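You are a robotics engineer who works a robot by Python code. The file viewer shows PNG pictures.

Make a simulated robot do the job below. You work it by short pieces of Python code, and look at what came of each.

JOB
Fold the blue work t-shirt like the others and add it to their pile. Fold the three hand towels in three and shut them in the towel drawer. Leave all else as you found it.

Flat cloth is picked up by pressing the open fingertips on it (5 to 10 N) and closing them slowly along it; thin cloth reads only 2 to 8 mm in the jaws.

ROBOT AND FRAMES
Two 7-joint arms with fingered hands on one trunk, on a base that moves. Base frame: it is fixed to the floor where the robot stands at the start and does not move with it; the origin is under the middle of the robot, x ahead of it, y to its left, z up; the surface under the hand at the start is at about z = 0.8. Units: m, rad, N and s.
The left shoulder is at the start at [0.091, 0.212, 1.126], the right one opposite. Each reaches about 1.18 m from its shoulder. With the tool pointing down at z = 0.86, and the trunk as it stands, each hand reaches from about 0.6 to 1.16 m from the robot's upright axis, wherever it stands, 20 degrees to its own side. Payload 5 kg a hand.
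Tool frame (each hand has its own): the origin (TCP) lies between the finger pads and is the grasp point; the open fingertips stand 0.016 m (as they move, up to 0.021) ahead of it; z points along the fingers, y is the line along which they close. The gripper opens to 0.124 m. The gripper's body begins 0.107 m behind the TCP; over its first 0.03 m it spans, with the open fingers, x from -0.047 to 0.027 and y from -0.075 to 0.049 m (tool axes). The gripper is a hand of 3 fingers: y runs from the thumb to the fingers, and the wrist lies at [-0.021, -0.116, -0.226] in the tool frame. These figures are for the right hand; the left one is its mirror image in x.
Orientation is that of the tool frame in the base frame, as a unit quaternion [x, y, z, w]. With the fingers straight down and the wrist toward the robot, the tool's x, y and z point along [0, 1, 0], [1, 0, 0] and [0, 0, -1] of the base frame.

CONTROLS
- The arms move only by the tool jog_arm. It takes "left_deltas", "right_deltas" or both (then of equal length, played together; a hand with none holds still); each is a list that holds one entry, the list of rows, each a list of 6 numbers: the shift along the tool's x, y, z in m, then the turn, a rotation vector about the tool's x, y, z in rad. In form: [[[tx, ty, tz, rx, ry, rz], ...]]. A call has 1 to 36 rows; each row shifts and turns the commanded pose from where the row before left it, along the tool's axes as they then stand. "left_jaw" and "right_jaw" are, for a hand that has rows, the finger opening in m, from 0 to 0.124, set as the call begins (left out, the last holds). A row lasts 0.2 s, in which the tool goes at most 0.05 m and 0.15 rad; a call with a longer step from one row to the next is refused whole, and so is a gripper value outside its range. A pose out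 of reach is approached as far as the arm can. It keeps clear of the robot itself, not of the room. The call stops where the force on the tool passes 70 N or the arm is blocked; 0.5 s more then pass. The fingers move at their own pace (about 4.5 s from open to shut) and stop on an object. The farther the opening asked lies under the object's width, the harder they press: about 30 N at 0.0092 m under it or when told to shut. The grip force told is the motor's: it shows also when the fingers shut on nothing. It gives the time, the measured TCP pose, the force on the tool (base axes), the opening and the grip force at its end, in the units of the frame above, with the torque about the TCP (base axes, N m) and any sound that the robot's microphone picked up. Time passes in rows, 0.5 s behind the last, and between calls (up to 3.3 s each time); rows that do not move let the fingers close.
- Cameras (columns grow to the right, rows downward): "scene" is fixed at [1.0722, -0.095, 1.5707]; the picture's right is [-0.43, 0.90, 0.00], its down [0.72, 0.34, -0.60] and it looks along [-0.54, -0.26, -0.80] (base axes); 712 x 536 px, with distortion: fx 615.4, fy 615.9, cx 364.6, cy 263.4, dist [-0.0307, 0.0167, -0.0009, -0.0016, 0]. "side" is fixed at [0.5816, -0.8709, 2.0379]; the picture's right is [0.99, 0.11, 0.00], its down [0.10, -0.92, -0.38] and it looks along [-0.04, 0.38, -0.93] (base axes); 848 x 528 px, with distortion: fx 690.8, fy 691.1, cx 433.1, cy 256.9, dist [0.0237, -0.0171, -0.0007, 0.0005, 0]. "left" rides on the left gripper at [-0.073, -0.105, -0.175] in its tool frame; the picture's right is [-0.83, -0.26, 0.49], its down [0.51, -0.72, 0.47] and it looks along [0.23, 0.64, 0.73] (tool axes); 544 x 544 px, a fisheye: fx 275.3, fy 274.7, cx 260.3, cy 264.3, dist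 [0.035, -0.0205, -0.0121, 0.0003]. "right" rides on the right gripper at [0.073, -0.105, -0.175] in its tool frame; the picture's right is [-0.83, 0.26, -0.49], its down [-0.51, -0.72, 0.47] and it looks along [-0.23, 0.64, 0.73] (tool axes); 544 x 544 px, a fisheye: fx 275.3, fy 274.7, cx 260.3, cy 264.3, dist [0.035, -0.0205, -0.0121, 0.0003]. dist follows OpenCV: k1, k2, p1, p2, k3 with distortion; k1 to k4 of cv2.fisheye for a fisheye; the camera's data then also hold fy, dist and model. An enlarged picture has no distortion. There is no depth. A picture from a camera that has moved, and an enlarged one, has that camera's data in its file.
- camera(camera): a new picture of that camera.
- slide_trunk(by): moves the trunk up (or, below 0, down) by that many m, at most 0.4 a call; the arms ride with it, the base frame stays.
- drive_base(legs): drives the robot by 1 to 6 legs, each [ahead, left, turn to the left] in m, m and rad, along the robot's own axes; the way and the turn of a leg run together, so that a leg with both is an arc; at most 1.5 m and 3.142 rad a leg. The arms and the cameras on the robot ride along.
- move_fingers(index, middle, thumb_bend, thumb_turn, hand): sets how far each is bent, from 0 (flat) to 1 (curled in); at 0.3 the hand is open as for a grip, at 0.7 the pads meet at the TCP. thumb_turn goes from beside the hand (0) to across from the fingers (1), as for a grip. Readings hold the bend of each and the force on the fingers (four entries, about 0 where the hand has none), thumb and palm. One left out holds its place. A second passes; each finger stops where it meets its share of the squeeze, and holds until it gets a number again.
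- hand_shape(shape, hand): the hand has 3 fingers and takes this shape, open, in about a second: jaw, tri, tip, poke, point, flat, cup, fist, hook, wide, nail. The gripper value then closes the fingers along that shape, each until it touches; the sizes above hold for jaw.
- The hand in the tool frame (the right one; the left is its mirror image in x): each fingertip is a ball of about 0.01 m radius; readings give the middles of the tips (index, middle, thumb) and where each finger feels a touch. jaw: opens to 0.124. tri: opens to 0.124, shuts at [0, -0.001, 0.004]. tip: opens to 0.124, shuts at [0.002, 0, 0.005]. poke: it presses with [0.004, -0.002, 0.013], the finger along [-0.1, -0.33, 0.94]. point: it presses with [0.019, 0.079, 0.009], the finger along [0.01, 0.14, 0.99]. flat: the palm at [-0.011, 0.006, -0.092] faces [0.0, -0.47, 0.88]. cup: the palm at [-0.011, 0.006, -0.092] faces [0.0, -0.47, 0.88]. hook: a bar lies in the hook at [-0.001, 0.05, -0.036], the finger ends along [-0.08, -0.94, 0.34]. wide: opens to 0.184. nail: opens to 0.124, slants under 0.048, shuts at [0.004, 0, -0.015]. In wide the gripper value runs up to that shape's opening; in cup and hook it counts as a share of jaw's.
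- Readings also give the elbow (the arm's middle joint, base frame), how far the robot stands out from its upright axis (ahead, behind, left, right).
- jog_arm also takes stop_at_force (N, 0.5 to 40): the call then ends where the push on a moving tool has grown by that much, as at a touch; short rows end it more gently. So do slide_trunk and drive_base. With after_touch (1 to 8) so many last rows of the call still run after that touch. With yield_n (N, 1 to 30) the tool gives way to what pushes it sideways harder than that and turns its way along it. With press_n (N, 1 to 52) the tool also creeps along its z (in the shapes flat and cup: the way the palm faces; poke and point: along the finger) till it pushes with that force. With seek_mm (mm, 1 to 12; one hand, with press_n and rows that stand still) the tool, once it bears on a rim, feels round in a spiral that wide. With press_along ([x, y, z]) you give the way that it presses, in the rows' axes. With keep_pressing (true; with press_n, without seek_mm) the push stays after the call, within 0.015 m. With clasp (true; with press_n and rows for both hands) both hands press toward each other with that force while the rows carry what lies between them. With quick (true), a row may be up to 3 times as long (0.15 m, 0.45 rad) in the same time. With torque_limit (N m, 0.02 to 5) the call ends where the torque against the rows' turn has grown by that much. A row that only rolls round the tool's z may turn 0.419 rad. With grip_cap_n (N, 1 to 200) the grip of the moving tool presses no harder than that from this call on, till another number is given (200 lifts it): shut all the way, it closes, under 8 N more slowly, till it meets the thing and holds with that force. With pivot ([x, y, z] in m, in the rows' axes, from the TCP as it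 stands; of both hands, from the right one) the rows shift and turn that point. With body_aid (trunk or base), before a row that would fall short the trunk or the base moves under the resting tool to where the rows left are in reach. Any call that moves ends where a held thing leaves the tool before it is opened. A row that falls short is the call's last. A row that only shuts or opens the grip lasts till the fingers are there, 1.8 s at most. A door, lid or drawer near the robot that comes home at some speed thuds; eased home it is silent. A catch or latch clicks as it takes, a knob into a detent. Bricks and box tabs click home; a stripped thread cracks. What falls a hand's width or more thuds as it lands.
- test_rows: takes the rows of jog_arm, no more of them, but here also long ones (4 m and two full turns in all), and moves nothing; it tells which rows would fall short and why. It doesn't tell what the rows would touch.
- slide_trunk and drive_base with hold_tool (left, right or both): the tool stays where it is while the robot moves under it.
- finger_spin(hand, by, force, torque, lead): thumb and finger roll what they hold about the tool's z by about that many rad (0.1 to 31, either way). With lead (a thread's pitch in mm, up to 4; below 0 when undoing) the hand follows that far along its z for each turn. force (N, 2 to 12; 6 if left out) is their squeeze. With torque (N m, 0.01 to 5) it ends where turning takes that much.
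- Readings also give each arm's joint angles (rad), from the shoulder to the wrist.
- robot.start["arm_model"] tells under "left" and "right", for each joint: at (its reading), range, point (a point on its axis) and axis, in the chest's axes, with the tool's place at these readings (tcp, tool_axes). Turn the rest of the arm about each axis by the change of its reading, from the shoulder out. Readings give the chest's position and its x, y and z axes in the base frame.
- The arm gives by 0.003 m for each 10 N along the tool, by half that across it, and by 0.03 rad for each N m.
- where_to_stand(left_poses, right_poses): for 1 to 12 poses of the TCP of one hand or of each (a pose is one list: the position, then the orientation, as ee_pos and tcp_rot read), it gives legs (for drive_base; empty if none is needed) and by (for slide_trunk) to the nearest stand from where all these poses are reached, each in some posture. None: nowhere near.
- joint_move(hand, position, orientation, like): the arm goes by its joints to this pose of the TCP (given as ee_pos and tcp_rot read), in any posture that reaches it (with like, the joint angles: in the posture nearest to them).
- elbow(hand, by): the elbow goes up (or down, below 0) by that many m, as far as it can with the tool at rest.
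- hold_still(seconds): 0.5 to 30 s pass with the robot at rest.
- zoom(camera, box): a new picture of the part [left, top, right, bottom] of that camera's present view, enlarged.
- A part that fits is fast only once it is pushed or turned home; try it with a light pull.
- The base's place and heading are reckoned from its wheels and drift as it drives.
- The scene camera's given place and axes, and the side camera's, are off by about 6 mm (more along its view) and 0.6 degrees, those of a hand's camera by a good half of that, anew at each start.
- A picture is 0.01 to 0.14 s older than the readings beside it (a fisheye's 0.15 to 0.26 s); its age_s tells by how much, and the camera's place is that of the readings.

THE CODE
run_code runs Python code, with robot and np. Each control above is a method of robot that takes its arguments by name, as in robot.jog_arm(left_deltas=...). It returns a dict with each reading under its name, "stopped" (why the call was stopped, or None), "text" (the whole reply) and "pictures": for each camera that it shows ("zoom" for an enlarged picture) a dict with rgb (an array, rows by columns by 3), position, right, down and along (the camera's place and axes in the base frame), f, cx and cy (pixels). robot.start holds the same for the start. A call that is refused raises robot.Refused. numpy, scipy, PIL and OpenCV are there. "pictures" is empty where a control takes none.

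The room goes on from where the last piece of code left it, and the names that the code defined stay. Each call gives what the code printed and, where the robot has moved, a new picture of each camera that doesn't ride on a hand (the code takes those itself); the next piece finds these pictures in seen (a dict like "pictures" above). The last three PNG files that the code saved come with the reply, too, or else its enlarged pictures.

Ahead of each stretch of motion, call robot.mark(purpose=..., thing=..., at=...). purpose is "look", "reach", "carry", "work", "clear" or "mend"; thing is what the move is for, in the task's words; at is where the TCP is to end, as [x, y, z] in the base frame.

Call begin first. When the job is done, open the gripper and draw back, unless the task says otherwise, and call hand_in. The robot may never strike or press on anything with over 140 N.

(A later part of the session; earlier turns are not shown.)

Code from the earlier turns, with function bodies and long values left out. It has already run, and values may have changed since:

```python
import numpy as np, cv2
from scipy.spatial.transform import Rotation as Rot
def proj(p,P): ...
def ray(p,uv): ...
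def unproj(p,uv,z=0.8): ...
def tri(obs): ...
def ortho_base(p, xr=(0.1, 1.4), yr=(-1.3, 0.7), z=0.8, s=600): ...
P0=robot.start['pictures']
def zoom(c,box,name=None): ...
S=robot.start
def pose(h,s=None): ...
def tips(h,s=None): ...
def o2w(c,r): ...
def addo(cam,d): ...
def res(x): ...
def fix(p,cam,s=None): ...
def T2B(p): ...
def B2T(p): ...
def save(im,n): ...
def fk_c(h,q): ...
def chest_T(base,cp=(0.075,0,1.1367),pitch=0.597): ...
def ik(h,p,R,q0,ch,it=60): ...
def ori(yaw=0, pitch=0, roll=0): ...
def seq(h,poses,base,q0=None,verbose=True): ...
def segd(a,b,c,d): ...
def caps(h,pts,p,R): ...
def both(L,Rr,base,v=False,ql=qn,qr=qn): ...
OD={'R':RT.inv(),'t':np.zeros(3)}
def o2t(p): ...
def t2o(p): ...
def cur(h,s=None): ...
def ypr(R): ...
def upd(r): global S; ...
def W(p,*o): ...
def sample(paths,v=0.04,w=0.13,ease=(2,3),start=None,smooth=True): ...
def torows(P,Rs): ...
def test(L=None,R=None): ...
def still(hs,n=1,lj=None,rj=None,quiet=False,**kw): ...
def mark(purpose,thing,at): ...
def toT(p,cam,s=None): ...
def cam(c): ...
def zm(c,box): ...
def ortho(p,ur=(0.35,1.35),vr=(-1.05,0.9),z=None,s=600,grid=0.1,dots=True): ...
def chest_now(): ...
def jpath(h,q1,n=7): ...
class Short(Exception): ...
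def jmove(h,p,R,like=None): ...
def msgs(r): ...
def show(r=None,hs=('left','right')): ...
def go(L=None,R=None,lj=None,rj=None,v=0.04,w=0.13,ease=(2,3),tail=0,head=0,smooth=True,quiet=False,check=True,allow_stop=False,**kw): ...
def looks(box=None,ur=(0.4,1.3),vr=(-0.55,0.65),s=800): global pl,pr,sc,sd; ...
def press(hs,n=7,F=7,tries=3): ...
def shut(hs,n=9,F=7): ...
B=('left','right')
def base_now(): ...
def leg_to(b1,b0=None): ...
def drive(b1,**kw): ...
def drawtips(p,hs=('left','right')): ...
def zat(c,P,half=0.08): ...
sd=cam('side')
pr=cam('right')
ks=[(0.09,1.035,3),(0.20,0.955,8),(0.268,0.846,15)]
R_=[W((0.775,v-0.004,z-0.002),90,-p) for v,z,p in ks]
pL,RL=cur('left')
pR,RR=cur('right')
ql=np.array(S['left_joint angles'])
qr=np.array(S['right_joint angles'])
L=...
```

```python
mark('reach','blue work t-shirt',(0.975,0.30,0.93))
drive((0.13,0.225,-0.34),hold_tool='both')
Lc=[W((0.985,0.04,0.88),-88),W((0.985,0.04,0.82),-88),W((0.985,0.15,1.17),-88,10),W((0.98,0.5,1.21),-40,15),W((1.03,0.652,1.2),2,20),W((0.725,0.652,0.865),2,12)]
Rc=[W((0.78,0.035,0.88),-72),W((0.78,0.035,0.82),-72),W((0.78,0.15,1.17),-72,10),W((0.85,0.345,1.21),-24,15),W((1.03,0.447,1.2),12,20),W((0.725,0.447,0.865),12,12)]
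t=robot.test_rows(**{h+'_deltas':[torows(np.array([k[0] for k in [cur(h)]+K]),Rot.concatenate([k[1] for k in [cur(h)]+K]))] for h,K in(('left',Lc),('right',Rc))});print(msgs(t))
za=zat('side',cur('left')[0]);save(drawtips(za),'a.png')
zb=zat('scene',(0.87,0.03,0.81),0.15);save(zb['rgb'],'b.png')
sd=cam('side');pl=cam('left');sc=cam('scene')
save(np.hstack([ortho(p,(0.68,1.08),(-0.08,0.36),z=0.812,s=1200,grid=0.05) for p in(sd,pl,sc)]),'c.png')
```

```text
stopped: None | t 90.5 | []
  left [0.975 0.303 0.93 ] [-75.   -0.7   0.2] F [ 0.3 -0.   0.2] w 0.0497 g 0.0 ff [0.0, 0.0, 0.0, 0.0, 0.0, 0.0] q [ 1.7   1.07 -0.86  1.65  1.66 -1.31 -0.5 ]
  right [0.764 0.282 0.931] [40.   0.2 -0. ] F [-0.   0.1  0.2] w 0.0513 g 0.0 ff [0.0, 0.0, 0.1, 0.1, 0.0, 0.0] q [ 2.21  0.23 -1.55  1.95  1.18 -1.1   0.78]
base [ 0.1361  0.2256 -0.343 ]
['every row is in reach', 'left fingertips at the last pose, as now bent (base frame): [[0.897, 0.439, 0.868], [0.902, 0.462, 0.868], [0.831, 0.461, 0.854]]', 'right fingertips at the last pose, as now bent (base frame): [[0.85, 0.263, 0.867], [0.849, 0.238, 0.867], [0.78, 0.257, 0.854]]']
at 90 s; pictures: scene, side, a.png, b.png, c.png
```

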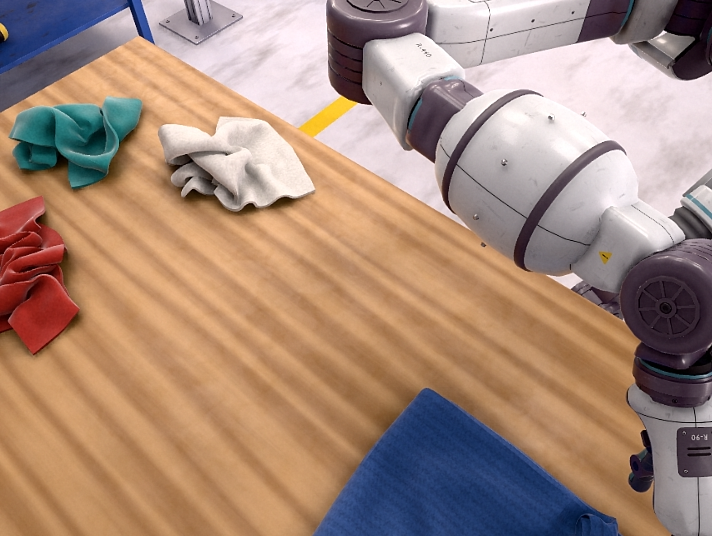

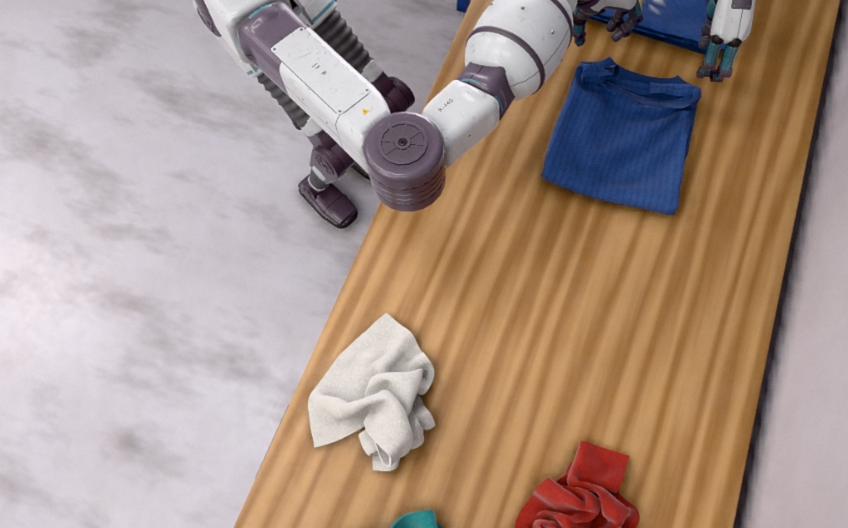

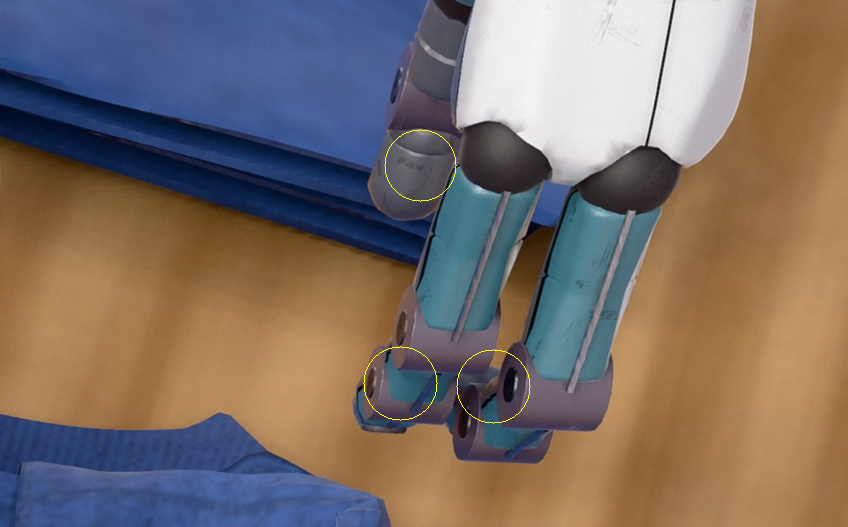

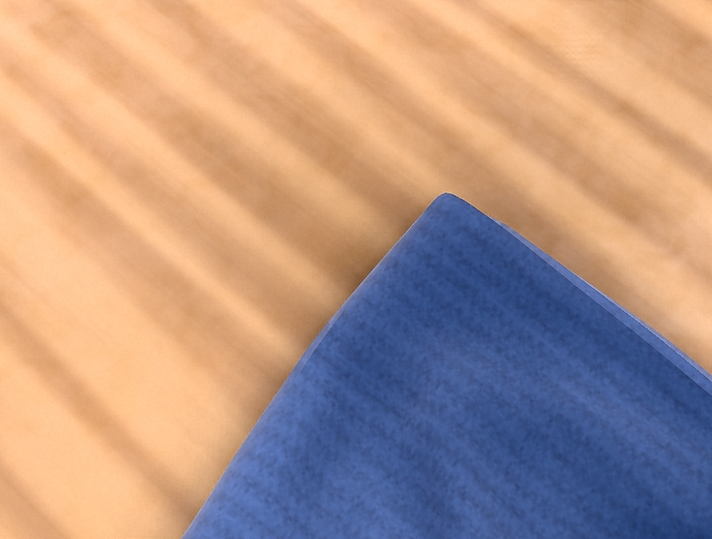

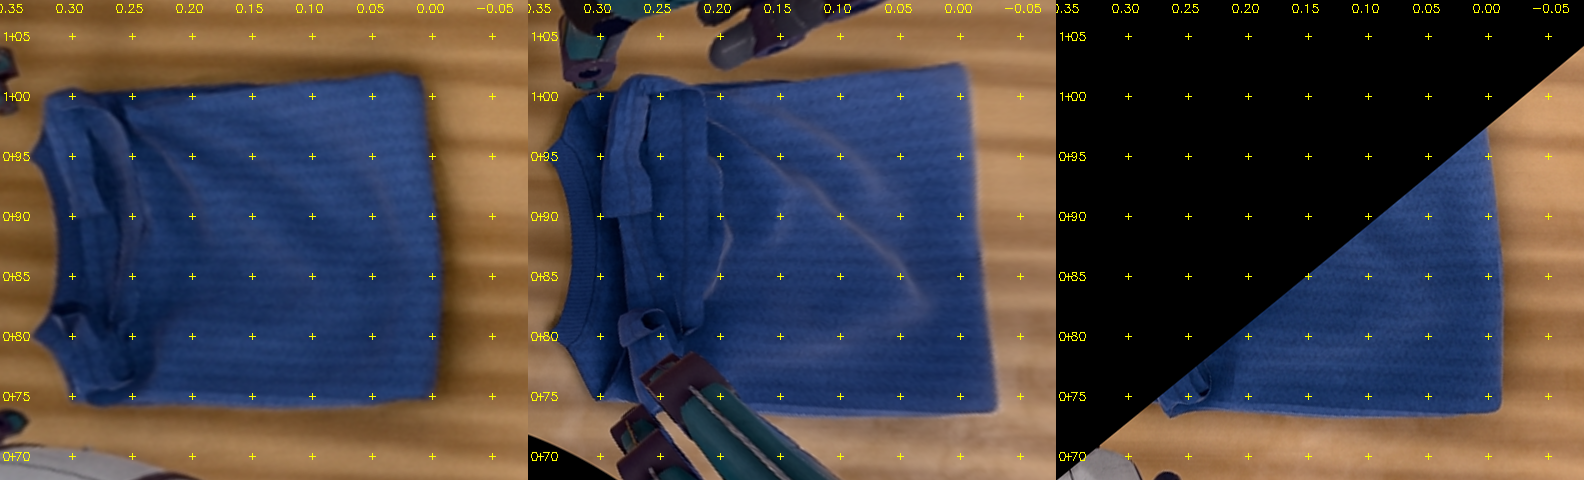

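```python
OD['t']=np.array([-0.005,-0.003,0.])
mark('reach','blue work t-shirt',(0.983,0.027,0.822))
L=[W((0.983,0.14,0.93),-82),W((0.983,0.04,0.885),-86,-2),W((0.983,0.027,0.836),-86,-2)]
R_=[W((0.765,0.13,0.93),-25),W((0.777,0.03,0.885),-72,-2),W((0.778,0.016,0.836),-76,-2)]
r=go(L,R_,lj=0.046,rj=0.046,v=0.035)
ok=press(B,n=9)
looks()
save(zat('side',(0.88,0.02,0.83),0.12)['rgb'],'c.png')
```

```text
rows 20
stopped: None | t 94.9 | []
  left [0.983 0.027 0.836] [-86.2  -2.1   0. ] F [0.4 0.  0.4] w 0.0464 g 0.0 ff [0.1, 0.0, 0.0, 0.1, 0.1, 0.0] q [ 1.76  0.58 -1.02  1.37  1.46 -1.26 -0.52]
  right [0.778 0.016 0.837] [-75.7  -1.9   0. ] F [0.  0.2 0.3] w 0.0478 g 0.1 ff [0.0, 0.0, 0.1, 0.1, 0.0, 0.0] q [ 2.37  0.29 -1.92  1.87  1.32 -1.75  2.54]
stopped: None | t 97.1 | []
  left [0.983 0.027 0.823] [-86.1  -2.3   0.1] F [ 0.1 -0.7  6.8] w 0.0467 g 0.1 ff [0.0, 0.0, 0.0, 0.0, 0.0, 0.1] q [ 1.75  0.57 -1.02  1.37  1.45 -1.25 -0.52]
  right [0.777 0.016 0.822] [-75.8  -2.3   0.1] F [ 0.8 -0.1  5.4] w 0.0454 g 0.1 ff [0.0, 0.1, 0.0, 0.0, 0.1, 0.0] q [ 2.34  0.29 -1.92  1.87  1.3  -1.74  2.55]
at 97 s; pictures: scene, side, a.png, b.png, c.png
```

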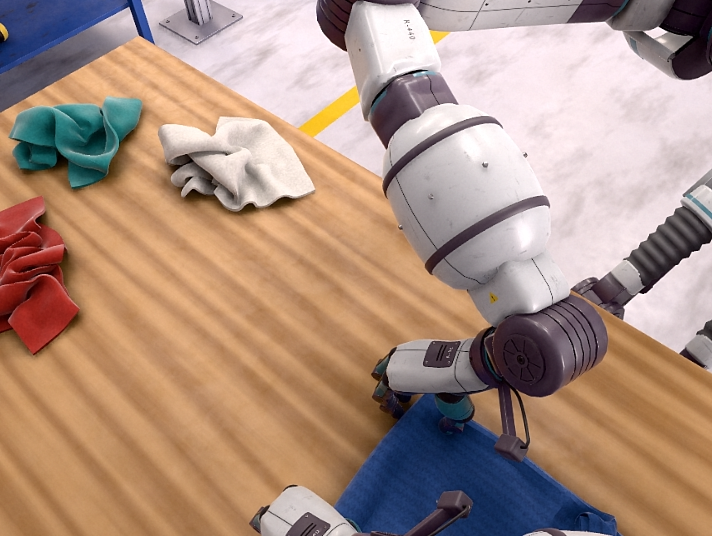

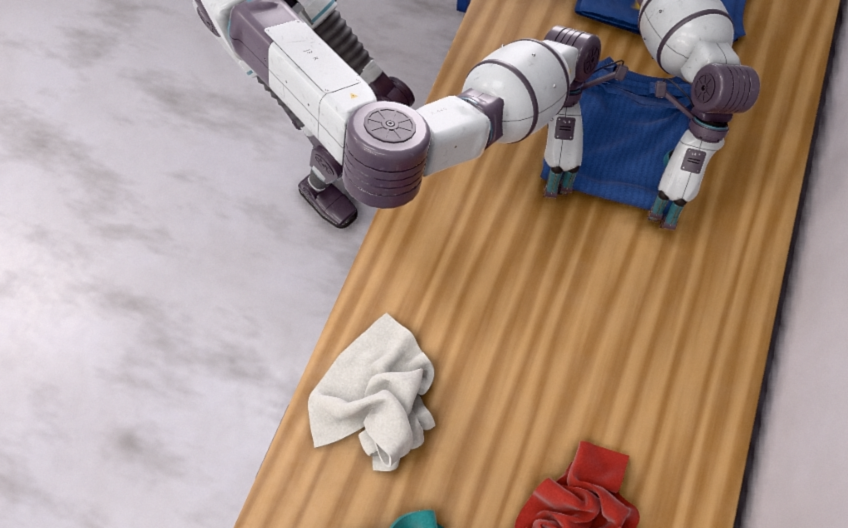

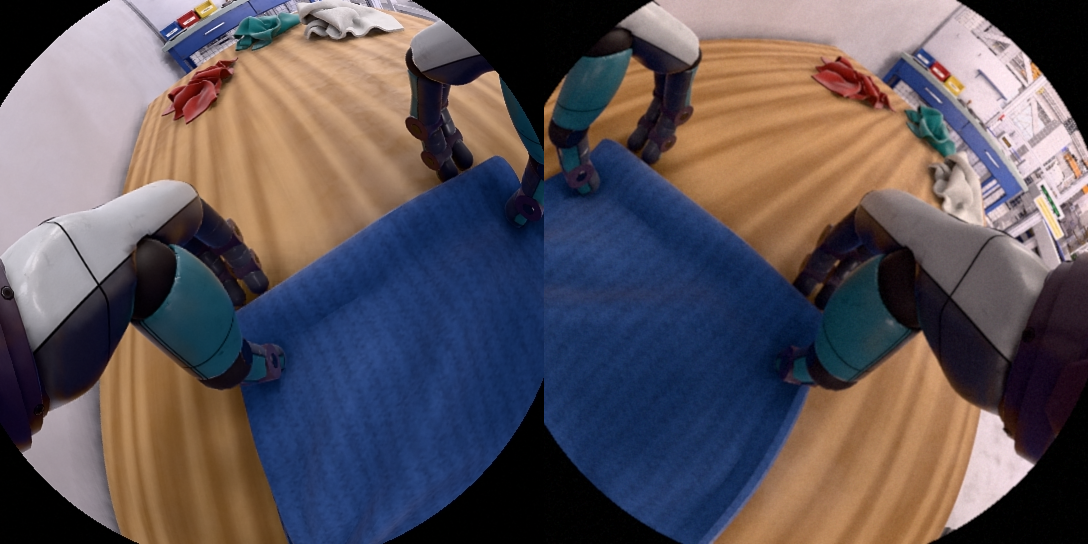

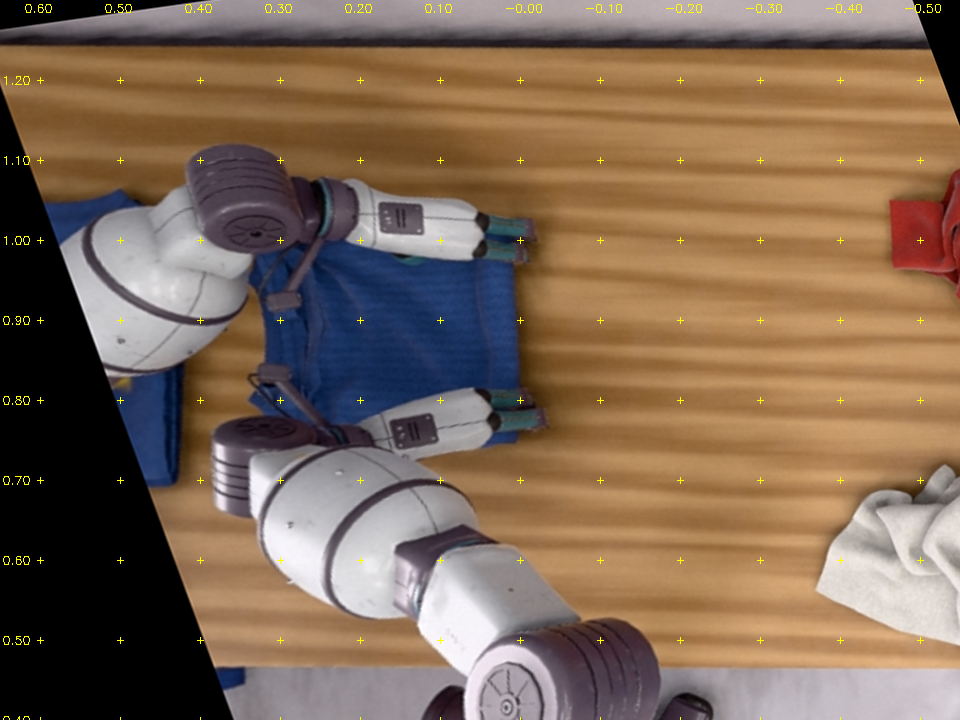

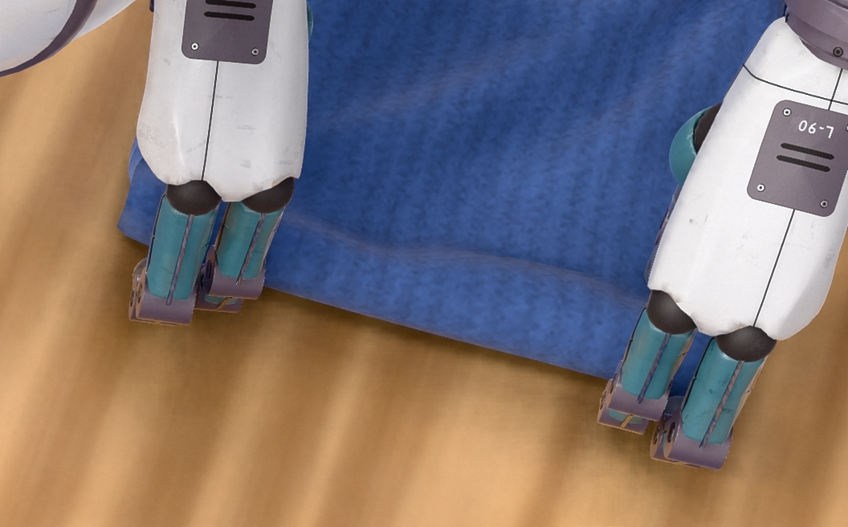

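```python
mark('work','blue work t-shirt',(0.983,0.027,0.822))
shut(B,n=11)
save(zat('side',(0.88,0.02,0.83),0.12)['rgb'],'c.png')
mark('carry','blue work t-shirt',(0.983,0.2,1.19))
ks=[(0.028,0.88,0),(0.07,1.03,5),(0.2,1.19,10)]
r=go([W((0.984,v,z),-86,p) for v,z,p in ks],[W((0.777,v-0.011,z),-74,p) for v,z,p in ks],v=0.028,ease=(3,3))
looks()
save(zat('side',(0.88,0.2,1.0),0.2)['rgb'],'b.png')
```

```text
stopped: None | t 101.7 | []
  left [0.982 0.028 0.824] [-86.1  -2.3   0.1] F [-0.5  2.3  7. ] w 0.0 g 30.0 ff [0.1, 0.0, 0.1, 0.1, 0.0, 0.1] q [ 1.75  0.58 -1.02  1.37  1.45 -1.26 -0.52]
  right [0.778 0.018 0.822] [-75.7  -2.2   0.2] F [0.8 0.3 7.2] w 0.0 g 30.1 ff [0.1, 0.0, 0.0, 0.0, 0.0, 0.1] q [ 2.34  0.29 -1.92  1.87  1.3  -1.74  2.55]
rows 19
stopped: None | t 106.0 | []
  left [0.985 0.201 1.185] [-86.   10.   -0.1] F [-0.4  0.1 -0.5] w 0.0 g 29.7 ff [0.0, 0.1, 0.1, 0.0, 0.0, 0.0] q [ 2.05  0.79 -0.75  1.38  1.79 -1.58 -0.52]
  right [0.779 0.19  1.186] [-74.2  10.3  -0.1] F [ 0.4  0.2 -0.5] w 0.0 g 30.1 ff [0.0, 0.1, 0.0, 0.0, 0.0, 0.0] q [ 2.91 -0.09 -1.77  1.52  1.77 -2.01  2.34]
at 108 s; pictures: scene, side, c.png, a.png, b.png
```

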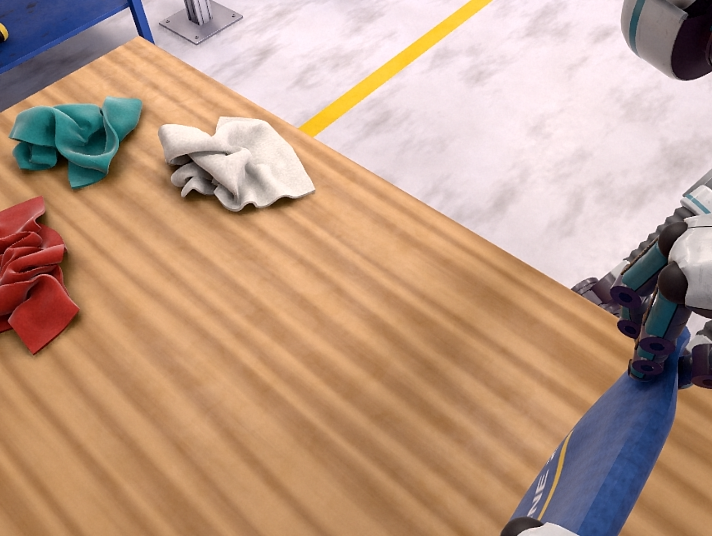

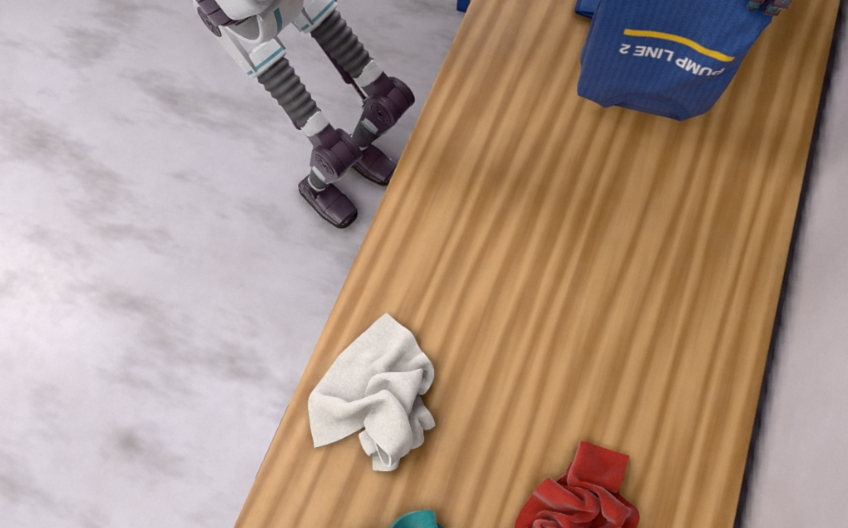

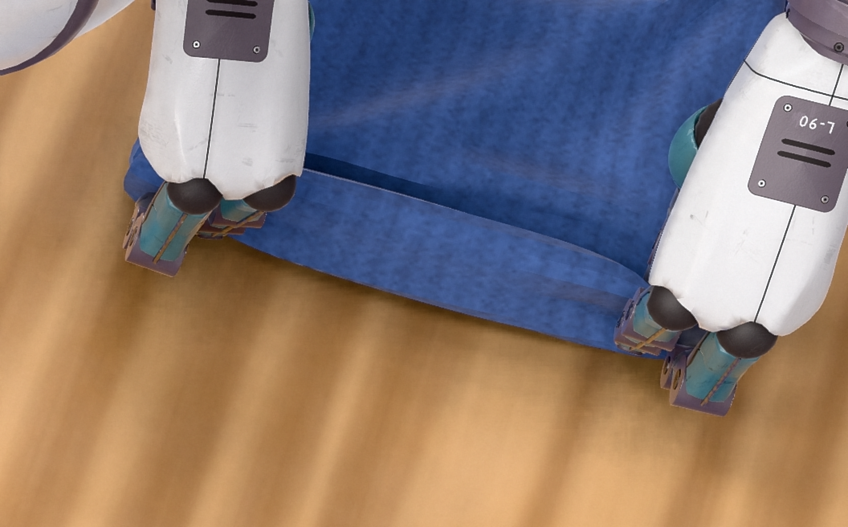

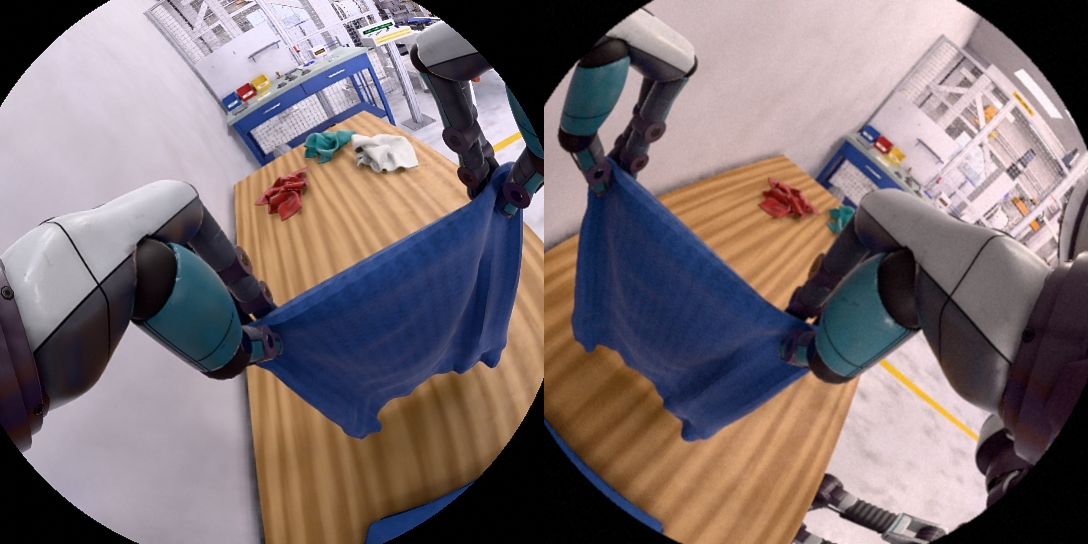

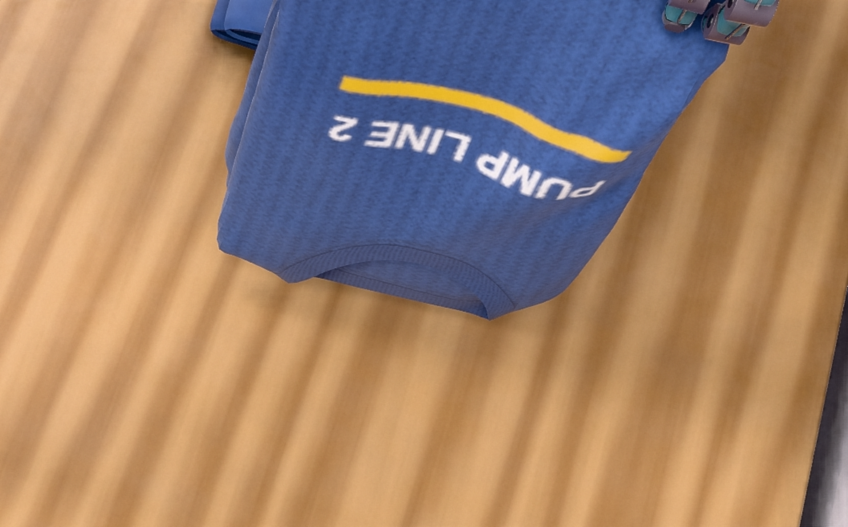

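```python
def pair(c,ang,d,yl,yr,pitch):
    e=np.array([np.cos(np.radians(ang)),np.sin(np.radians(ang)),0])*d/2
    return W(np.array(c)+e,yl,pitch),W(np.array(c)-e,yr,pitch)
ks=[pair((0.895,0.29,1.21),17,0.207,-72,-58,12),pair((0.94,0.42,1.22),45,0.207,-43,-31,16),pair((1.02,0.52,1.215),75,0.207,-13,-2,20),pair((1.075,0.55,1.205),90,0.207,2,12,22)]
ks2=[pair((1.015,0.55,1.15),90,0.207,2,12,20),pair((0.86,0.55,1.0),90,0.207,2,12,17),pair((0.752,0.55,0.897),90,0.207,2,12,15),pair((0.716,0.55,0.868),90,0.207,2,12,15)]
def test2(L,R_):
    t=robot.test_rows(**{h+'_deltas':[torows(np.array([k[0] for k in [cur(h)]+K]),Rot.concatenate([k[1] for k in [cur(h)]+K]))] for h,K in(('left',L),('right',R_)) if K});m=[x for x in msgs(t) if 'fingertips at' not in x];print(m);return 'every row is in reach' in t['text']
if test2([k[0] for k in ks+ks2],[k[1] for k in ks+ks2]):
    mark('carry','blue work t-shirt',(0.716,0.653,0.868))
    go([k[0] for k in ks],[k[1] for k in ks],v=0.028,w=0.1,ease=(3,4))
    go([k[0] for k in ks2],[k[1] for k in ks2],v=0.024,ease=(2,4))
looks(vr=(-0.2,0.9))
```

```text
['every row is in reach']
TEST ['right hand would fall short: row 23 (row 23: joint 2 at its end (1 is at the shoulder); short by 0.003 m and 0.0 rad; the last pose is in reach with the trunk moved by 0.15 m; with body_aid the robot looks for a place from which the rows are in reach)', 'left fingertips at the last pose, as now bent (base frame): [[1.207, 0.364, 1.199], [1.212, 0.387, 1.198], [1.189, 0.376, 1.19]]', 'right fingertips at the last pose, as now bent (base frame): [[1.16, 0.18, 1.201], [1.159, 0.154, 1.201], [1.138, 0.174, 1.193]]']
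Traceback (most recent call last):
  File "code33", line 11, in <module>
    go([k[0] for k in ks],[k[1] for k in ks],v=0.028,w=0.1,ease=(3,4))
    ~~^^^^^^^^^^^^^^^^^^^^^^^^^^^^^^^^^^^^^^^^^^^^^^^^^^^^^^^^^^^^^^^^
  File "code13", line 18, in go
    print('TEST',msgs(t));raise Short('not moved')
                          ^^^^^^^^^^^^^^^^^^^^^^^^
Short: not moved
at 108 s; pictures: scene, side
```

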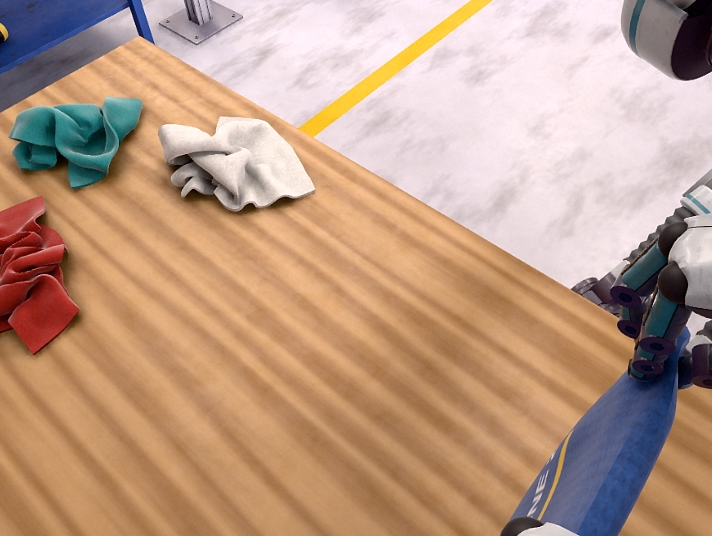

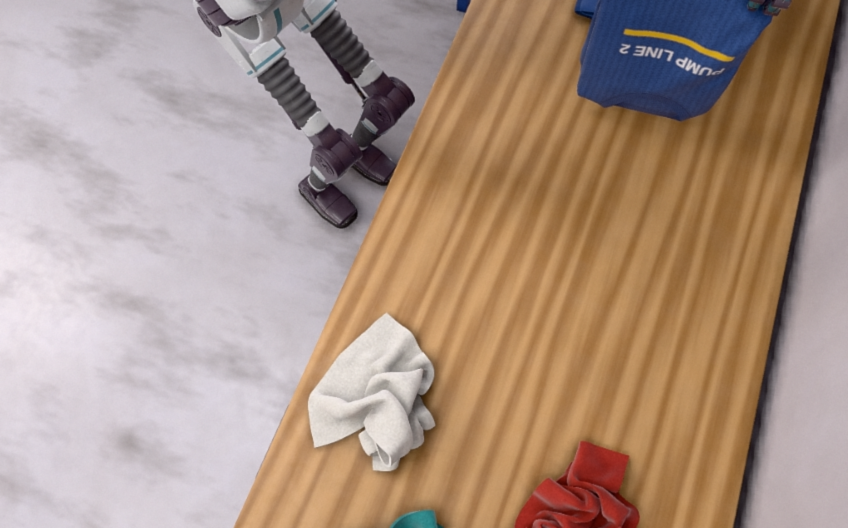

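```python
ks=[pair((0.895,0.29,1.21),17,0.207,-72,-58,14),pair((0.94,0.42,1.22),45,0.207,-43,-31,20),pair((1.02,0.52,1.215),75,0.207,-13,-2,27),pair((1.072,0.55,1.203),90,0.207,2,14,31)]
ks2=[pair((1.015,0.55,1.15),90,0.207,2,14,28),pair((0.86,0.55,1.0),90,0.207,2,12,20),pair((0.752,0.55,0.897),90,0.207,2,12,16),pair((0.716,0.55,0.868),90,0.207,2,12,15)]
mark('carry','blue work t-shirt',(0.716,0.653,0.868))
go([k[0] for k in ks],[k[1] for k in ks],v=0.028,w=0.1,ease=(3,4))
pl=cam('left');pr=cam('right');save(np.hstack([pl['rgb'],pr['rgb']]),'c.png')
go([k[0] for k in ks2],[k[1] for k in ks2],v=0.024,ease=(2,4))
looks(vr=(-0.2,0.9))
```

```text
rows 23
stopped: None | t 112.7 | []
  left [1.072 0.653 1.2  ] [ 2.3 31.  -0.2] F [ 0.4 -0.7 -0.1] w 0.0 g 29.5 ff [0.0, 0.0, 0.0, 0.0, 0.1, 0.0] q [ 1.72  1.53 -0.65  1.69  1.01 -1.    0.58]
  right [1.072 0.447 1.202] [13.7 30.5  0.3] F [-0.2  0.1 -0.5] w 0.0 g 29.9 ff [0.0, 0.1, 0.0, 0.1, 0.1, 0.1] q [ 2.52 -0.33 -1.54  0.98  0.95 -0.88  1.05]
rows 24
stopped: None | t 119.0 | []
  left [0.716 0.654 0.87 ] [ 1.6 15.  -0.2] F [ 2.5 -0.3  3.3] w 0.0 g 30.2 ff [0.0, 0.0, 0.0, 0.0, 0.0, 0.0] q [ 1.8   2.26 -1.6   2.44  0.57 -0.56  1.2 ]
  right [0.72  0.445 0.867] [12.1 15.4  0. ] F [2.7 0.3 4.4] w 0.0 g 29.8 ff [0.0, 0.0, 0.1, 0.0, 0.0, 0.0] q [ 1.97 -0.17 -1.61  1.95  0.47 -1.61  1.52]
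at 119 s; pictures: scene, side, c.png, a.png, b.png
```

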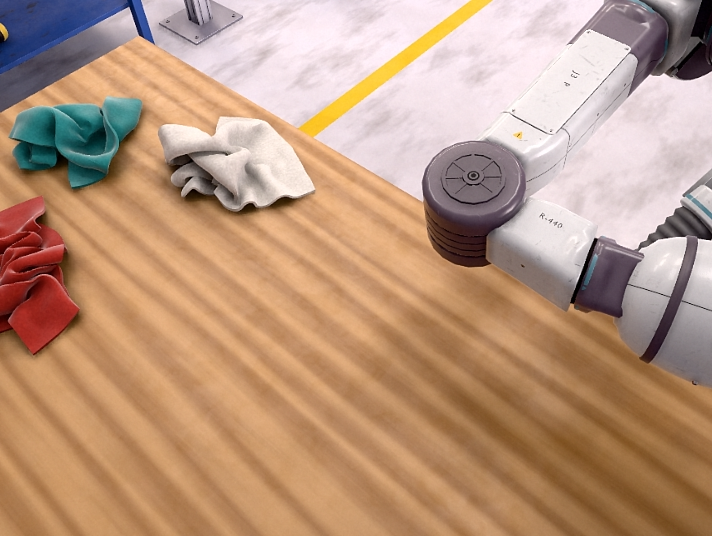

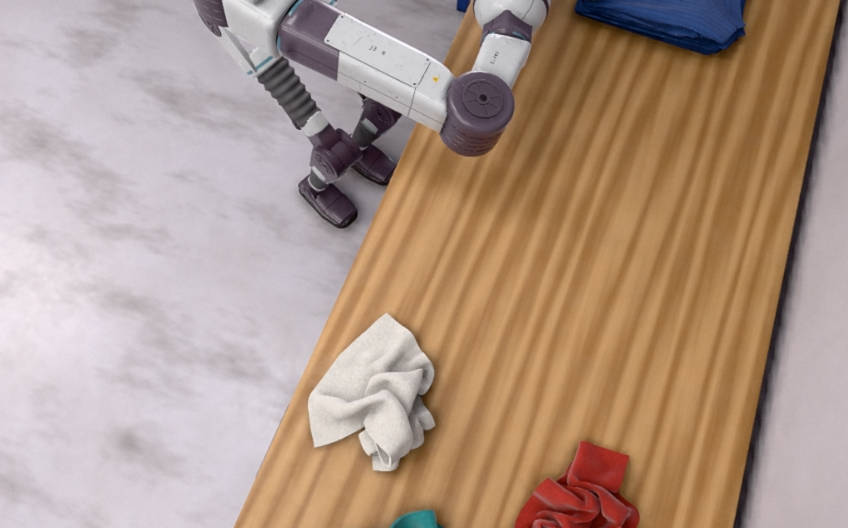

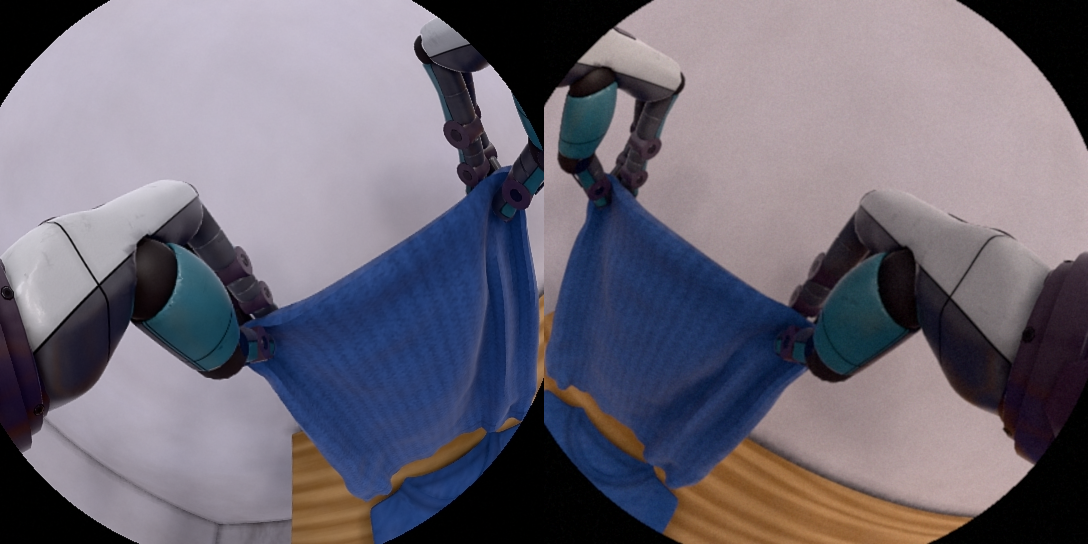

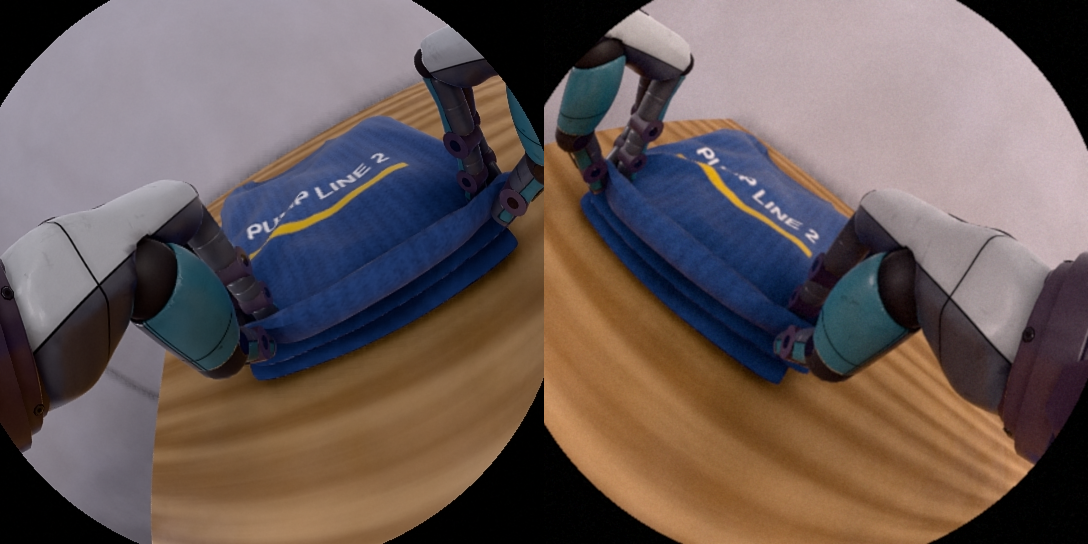

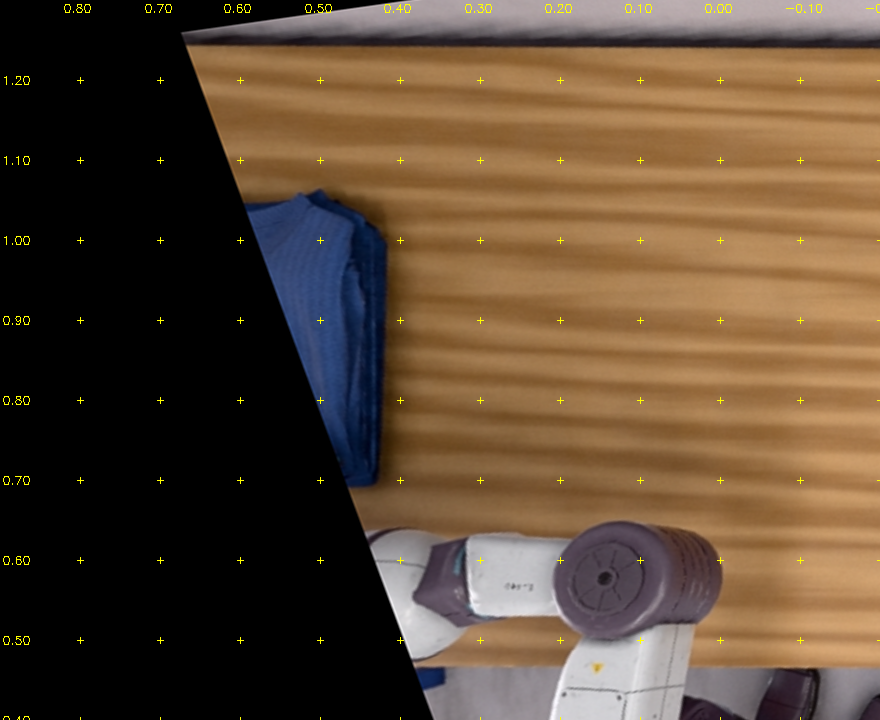

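```python
mark('clear','blue work t-shirt',(0.70,0.6,1.02))
pL,RL=cur('left');pR,RR=cur('right')
r=go([W(pL+[-0.004,0,0.005],RL),W(pL+[-0.016,0,0.011],RL)],[W(pR+[-0.004,0,0.005],RR),W(pR+[-0.016,0,0.011],RR)],lj=0.04,rj=0.04,v=0.004,ease=(0,0),quiet=True)
r=go([W(pL+[-0.018,0,0.05],RL),W((0.74,0.56,1.05),0,5)],[W(pR+[-0.018,0,0.05],RR),W((0.72,0.25,1.03),12,5)],v=0.035)
looks(vr=(-0.2,0.9))
save(np.hstack([ortho(p,(0.62,1.14),(0.34,0.76),z=0.862,s=1300,grid=0.05) for p in(pl,pr,sd)]),'b.png')
save(zm('side',(560,0,760,100))['rgb'],'c.png')
```

```text
rows 11
stopped: None | t 123.3 | []
  left [0.74 0.56 1.05] [-0.   5.3  0.2] F [0.4 0.  0.4] w 0.041 g 0.2 ff [0.0, 0.0, 0.1, 0.0, 0.1, 0.0] q [ 1.38  2.28 -0.73  2.42  1.44 -0.79  0.94]
  right [0.72 0.25 1.03] [12.   5.2 -0.1] F [-0.   0.1 -0.1] w 0.0408 g 0.0 ff [0.1, 0.0, 0.1, 0.0, 0.1, 0.1] q [ 2.35  0.24 -1.45  2.13  1.09 -1.46  1.38]
at 123 s; pictures: scene, side, a.png, b.png, c.png
```

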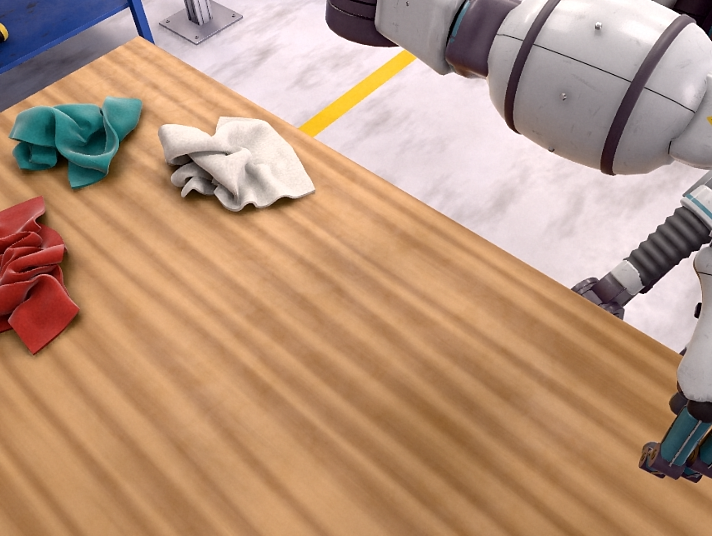

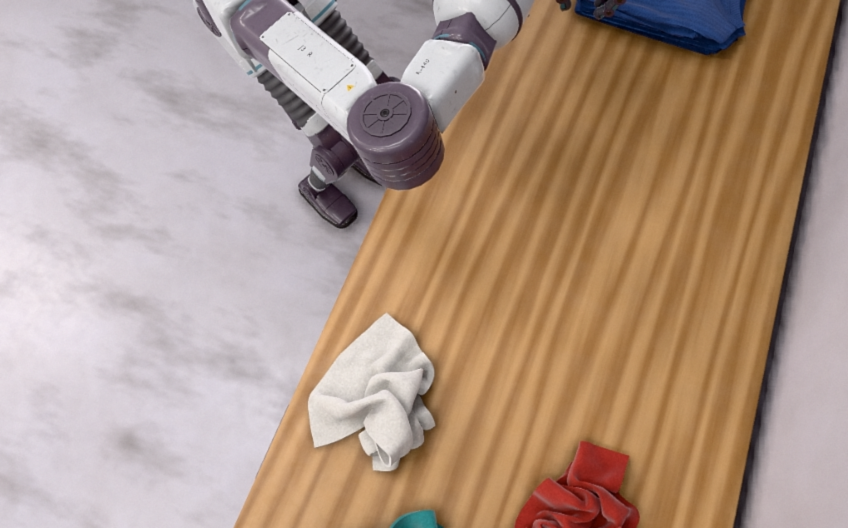

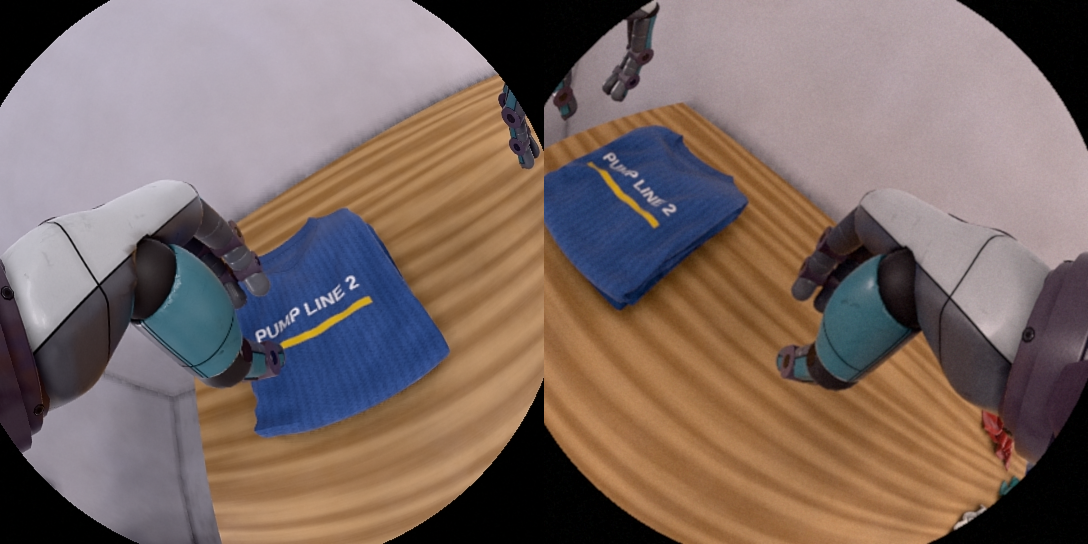

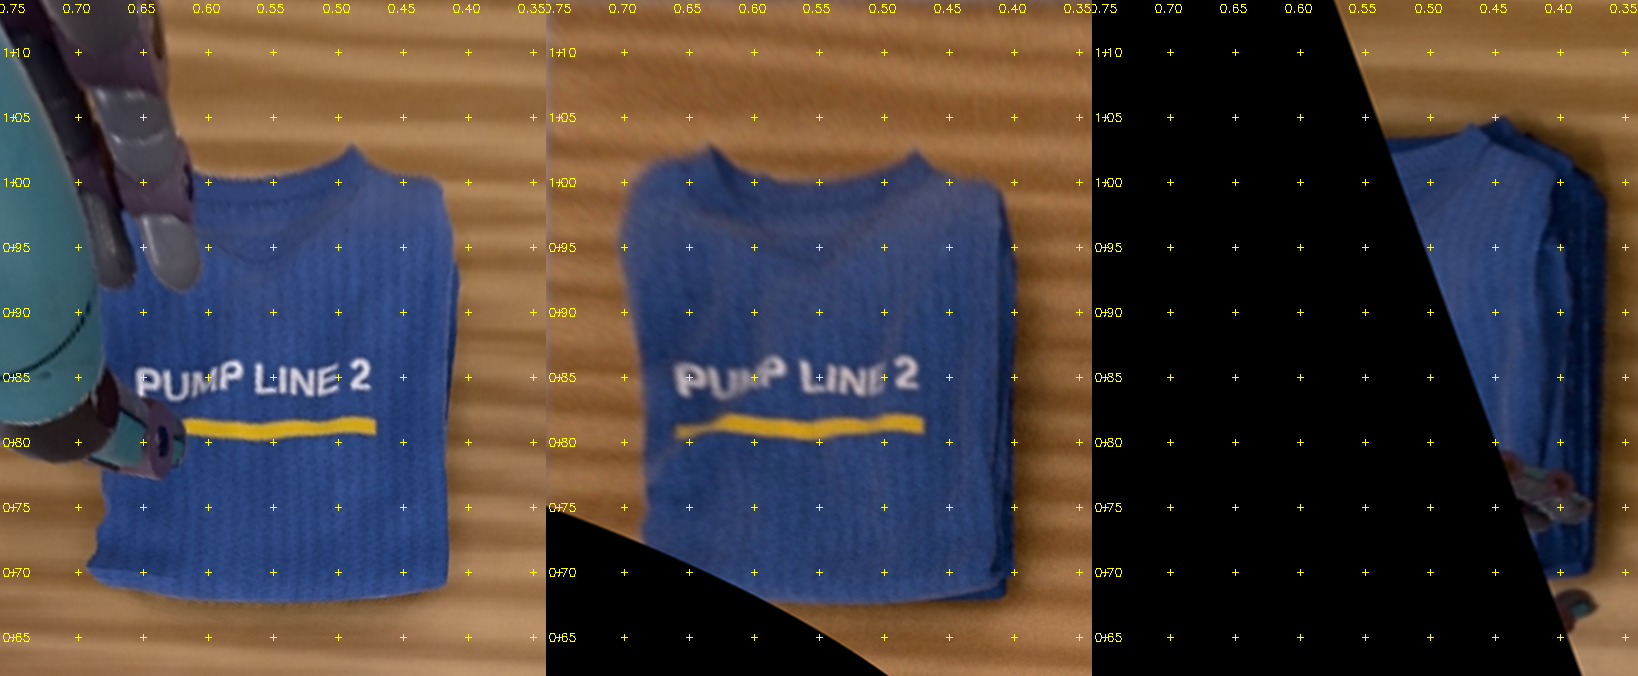

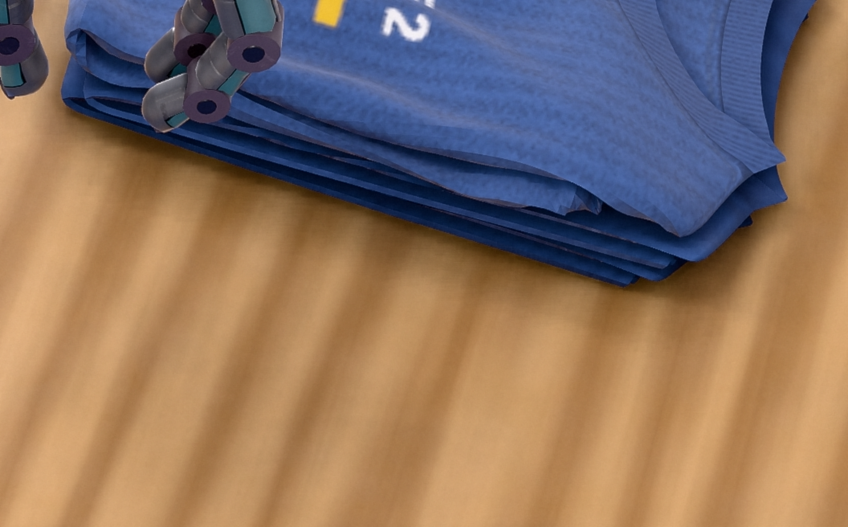

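```python
w1=zm('scene',(150,100,330,235));w2=zm('side',(260,300,540,480));save(w1['rgb'],'a.png');save(w2['rgb'],'b.png')
g1=zm('right',(0,100,220,320));save(g1['rgb'],'c.png')
```

```text
at 123 s; pictures: a.png, b.png, c.png
```

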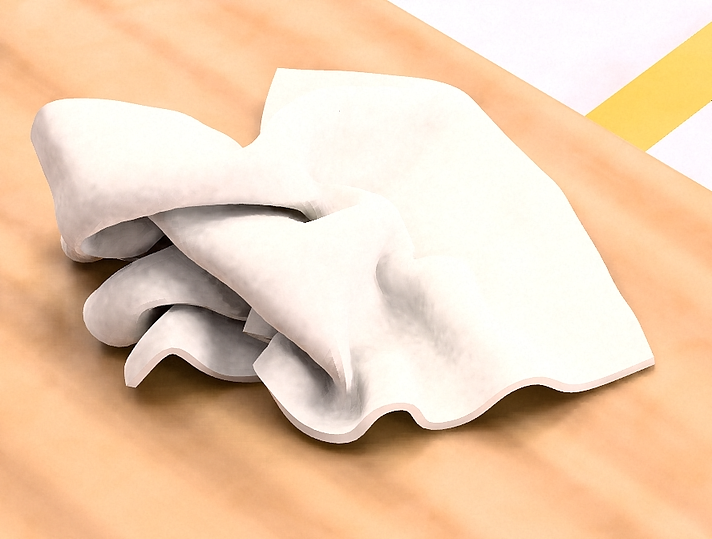

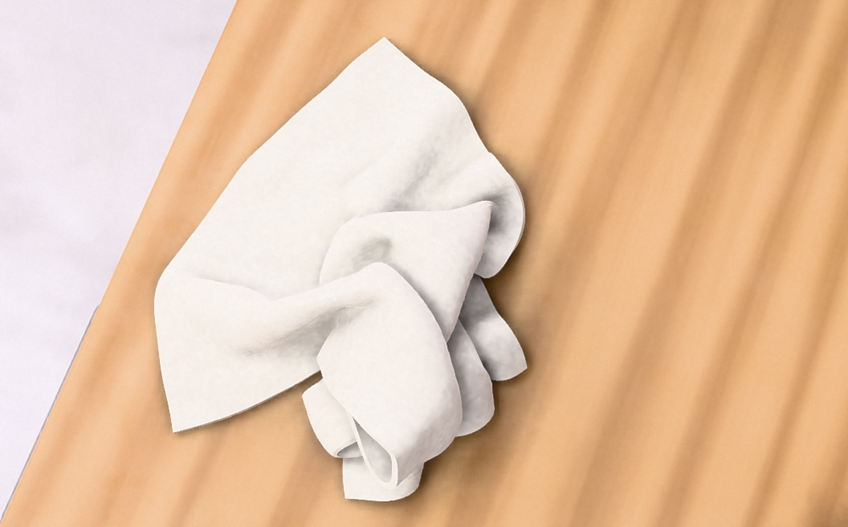

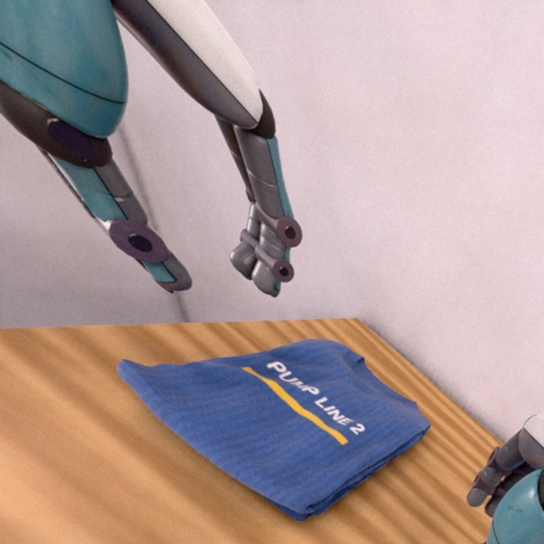

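```python
save(zm('scene',(0,80,160,200))['rgb'],'a.png');save(zm('scene',(0,185,170,365))['rgb'],'b.png');save(zm('side',(490,425,660,528))['rgb'],'c.png')
```

```text
at 123 s; pictures: a.png, b.png, c.png
```

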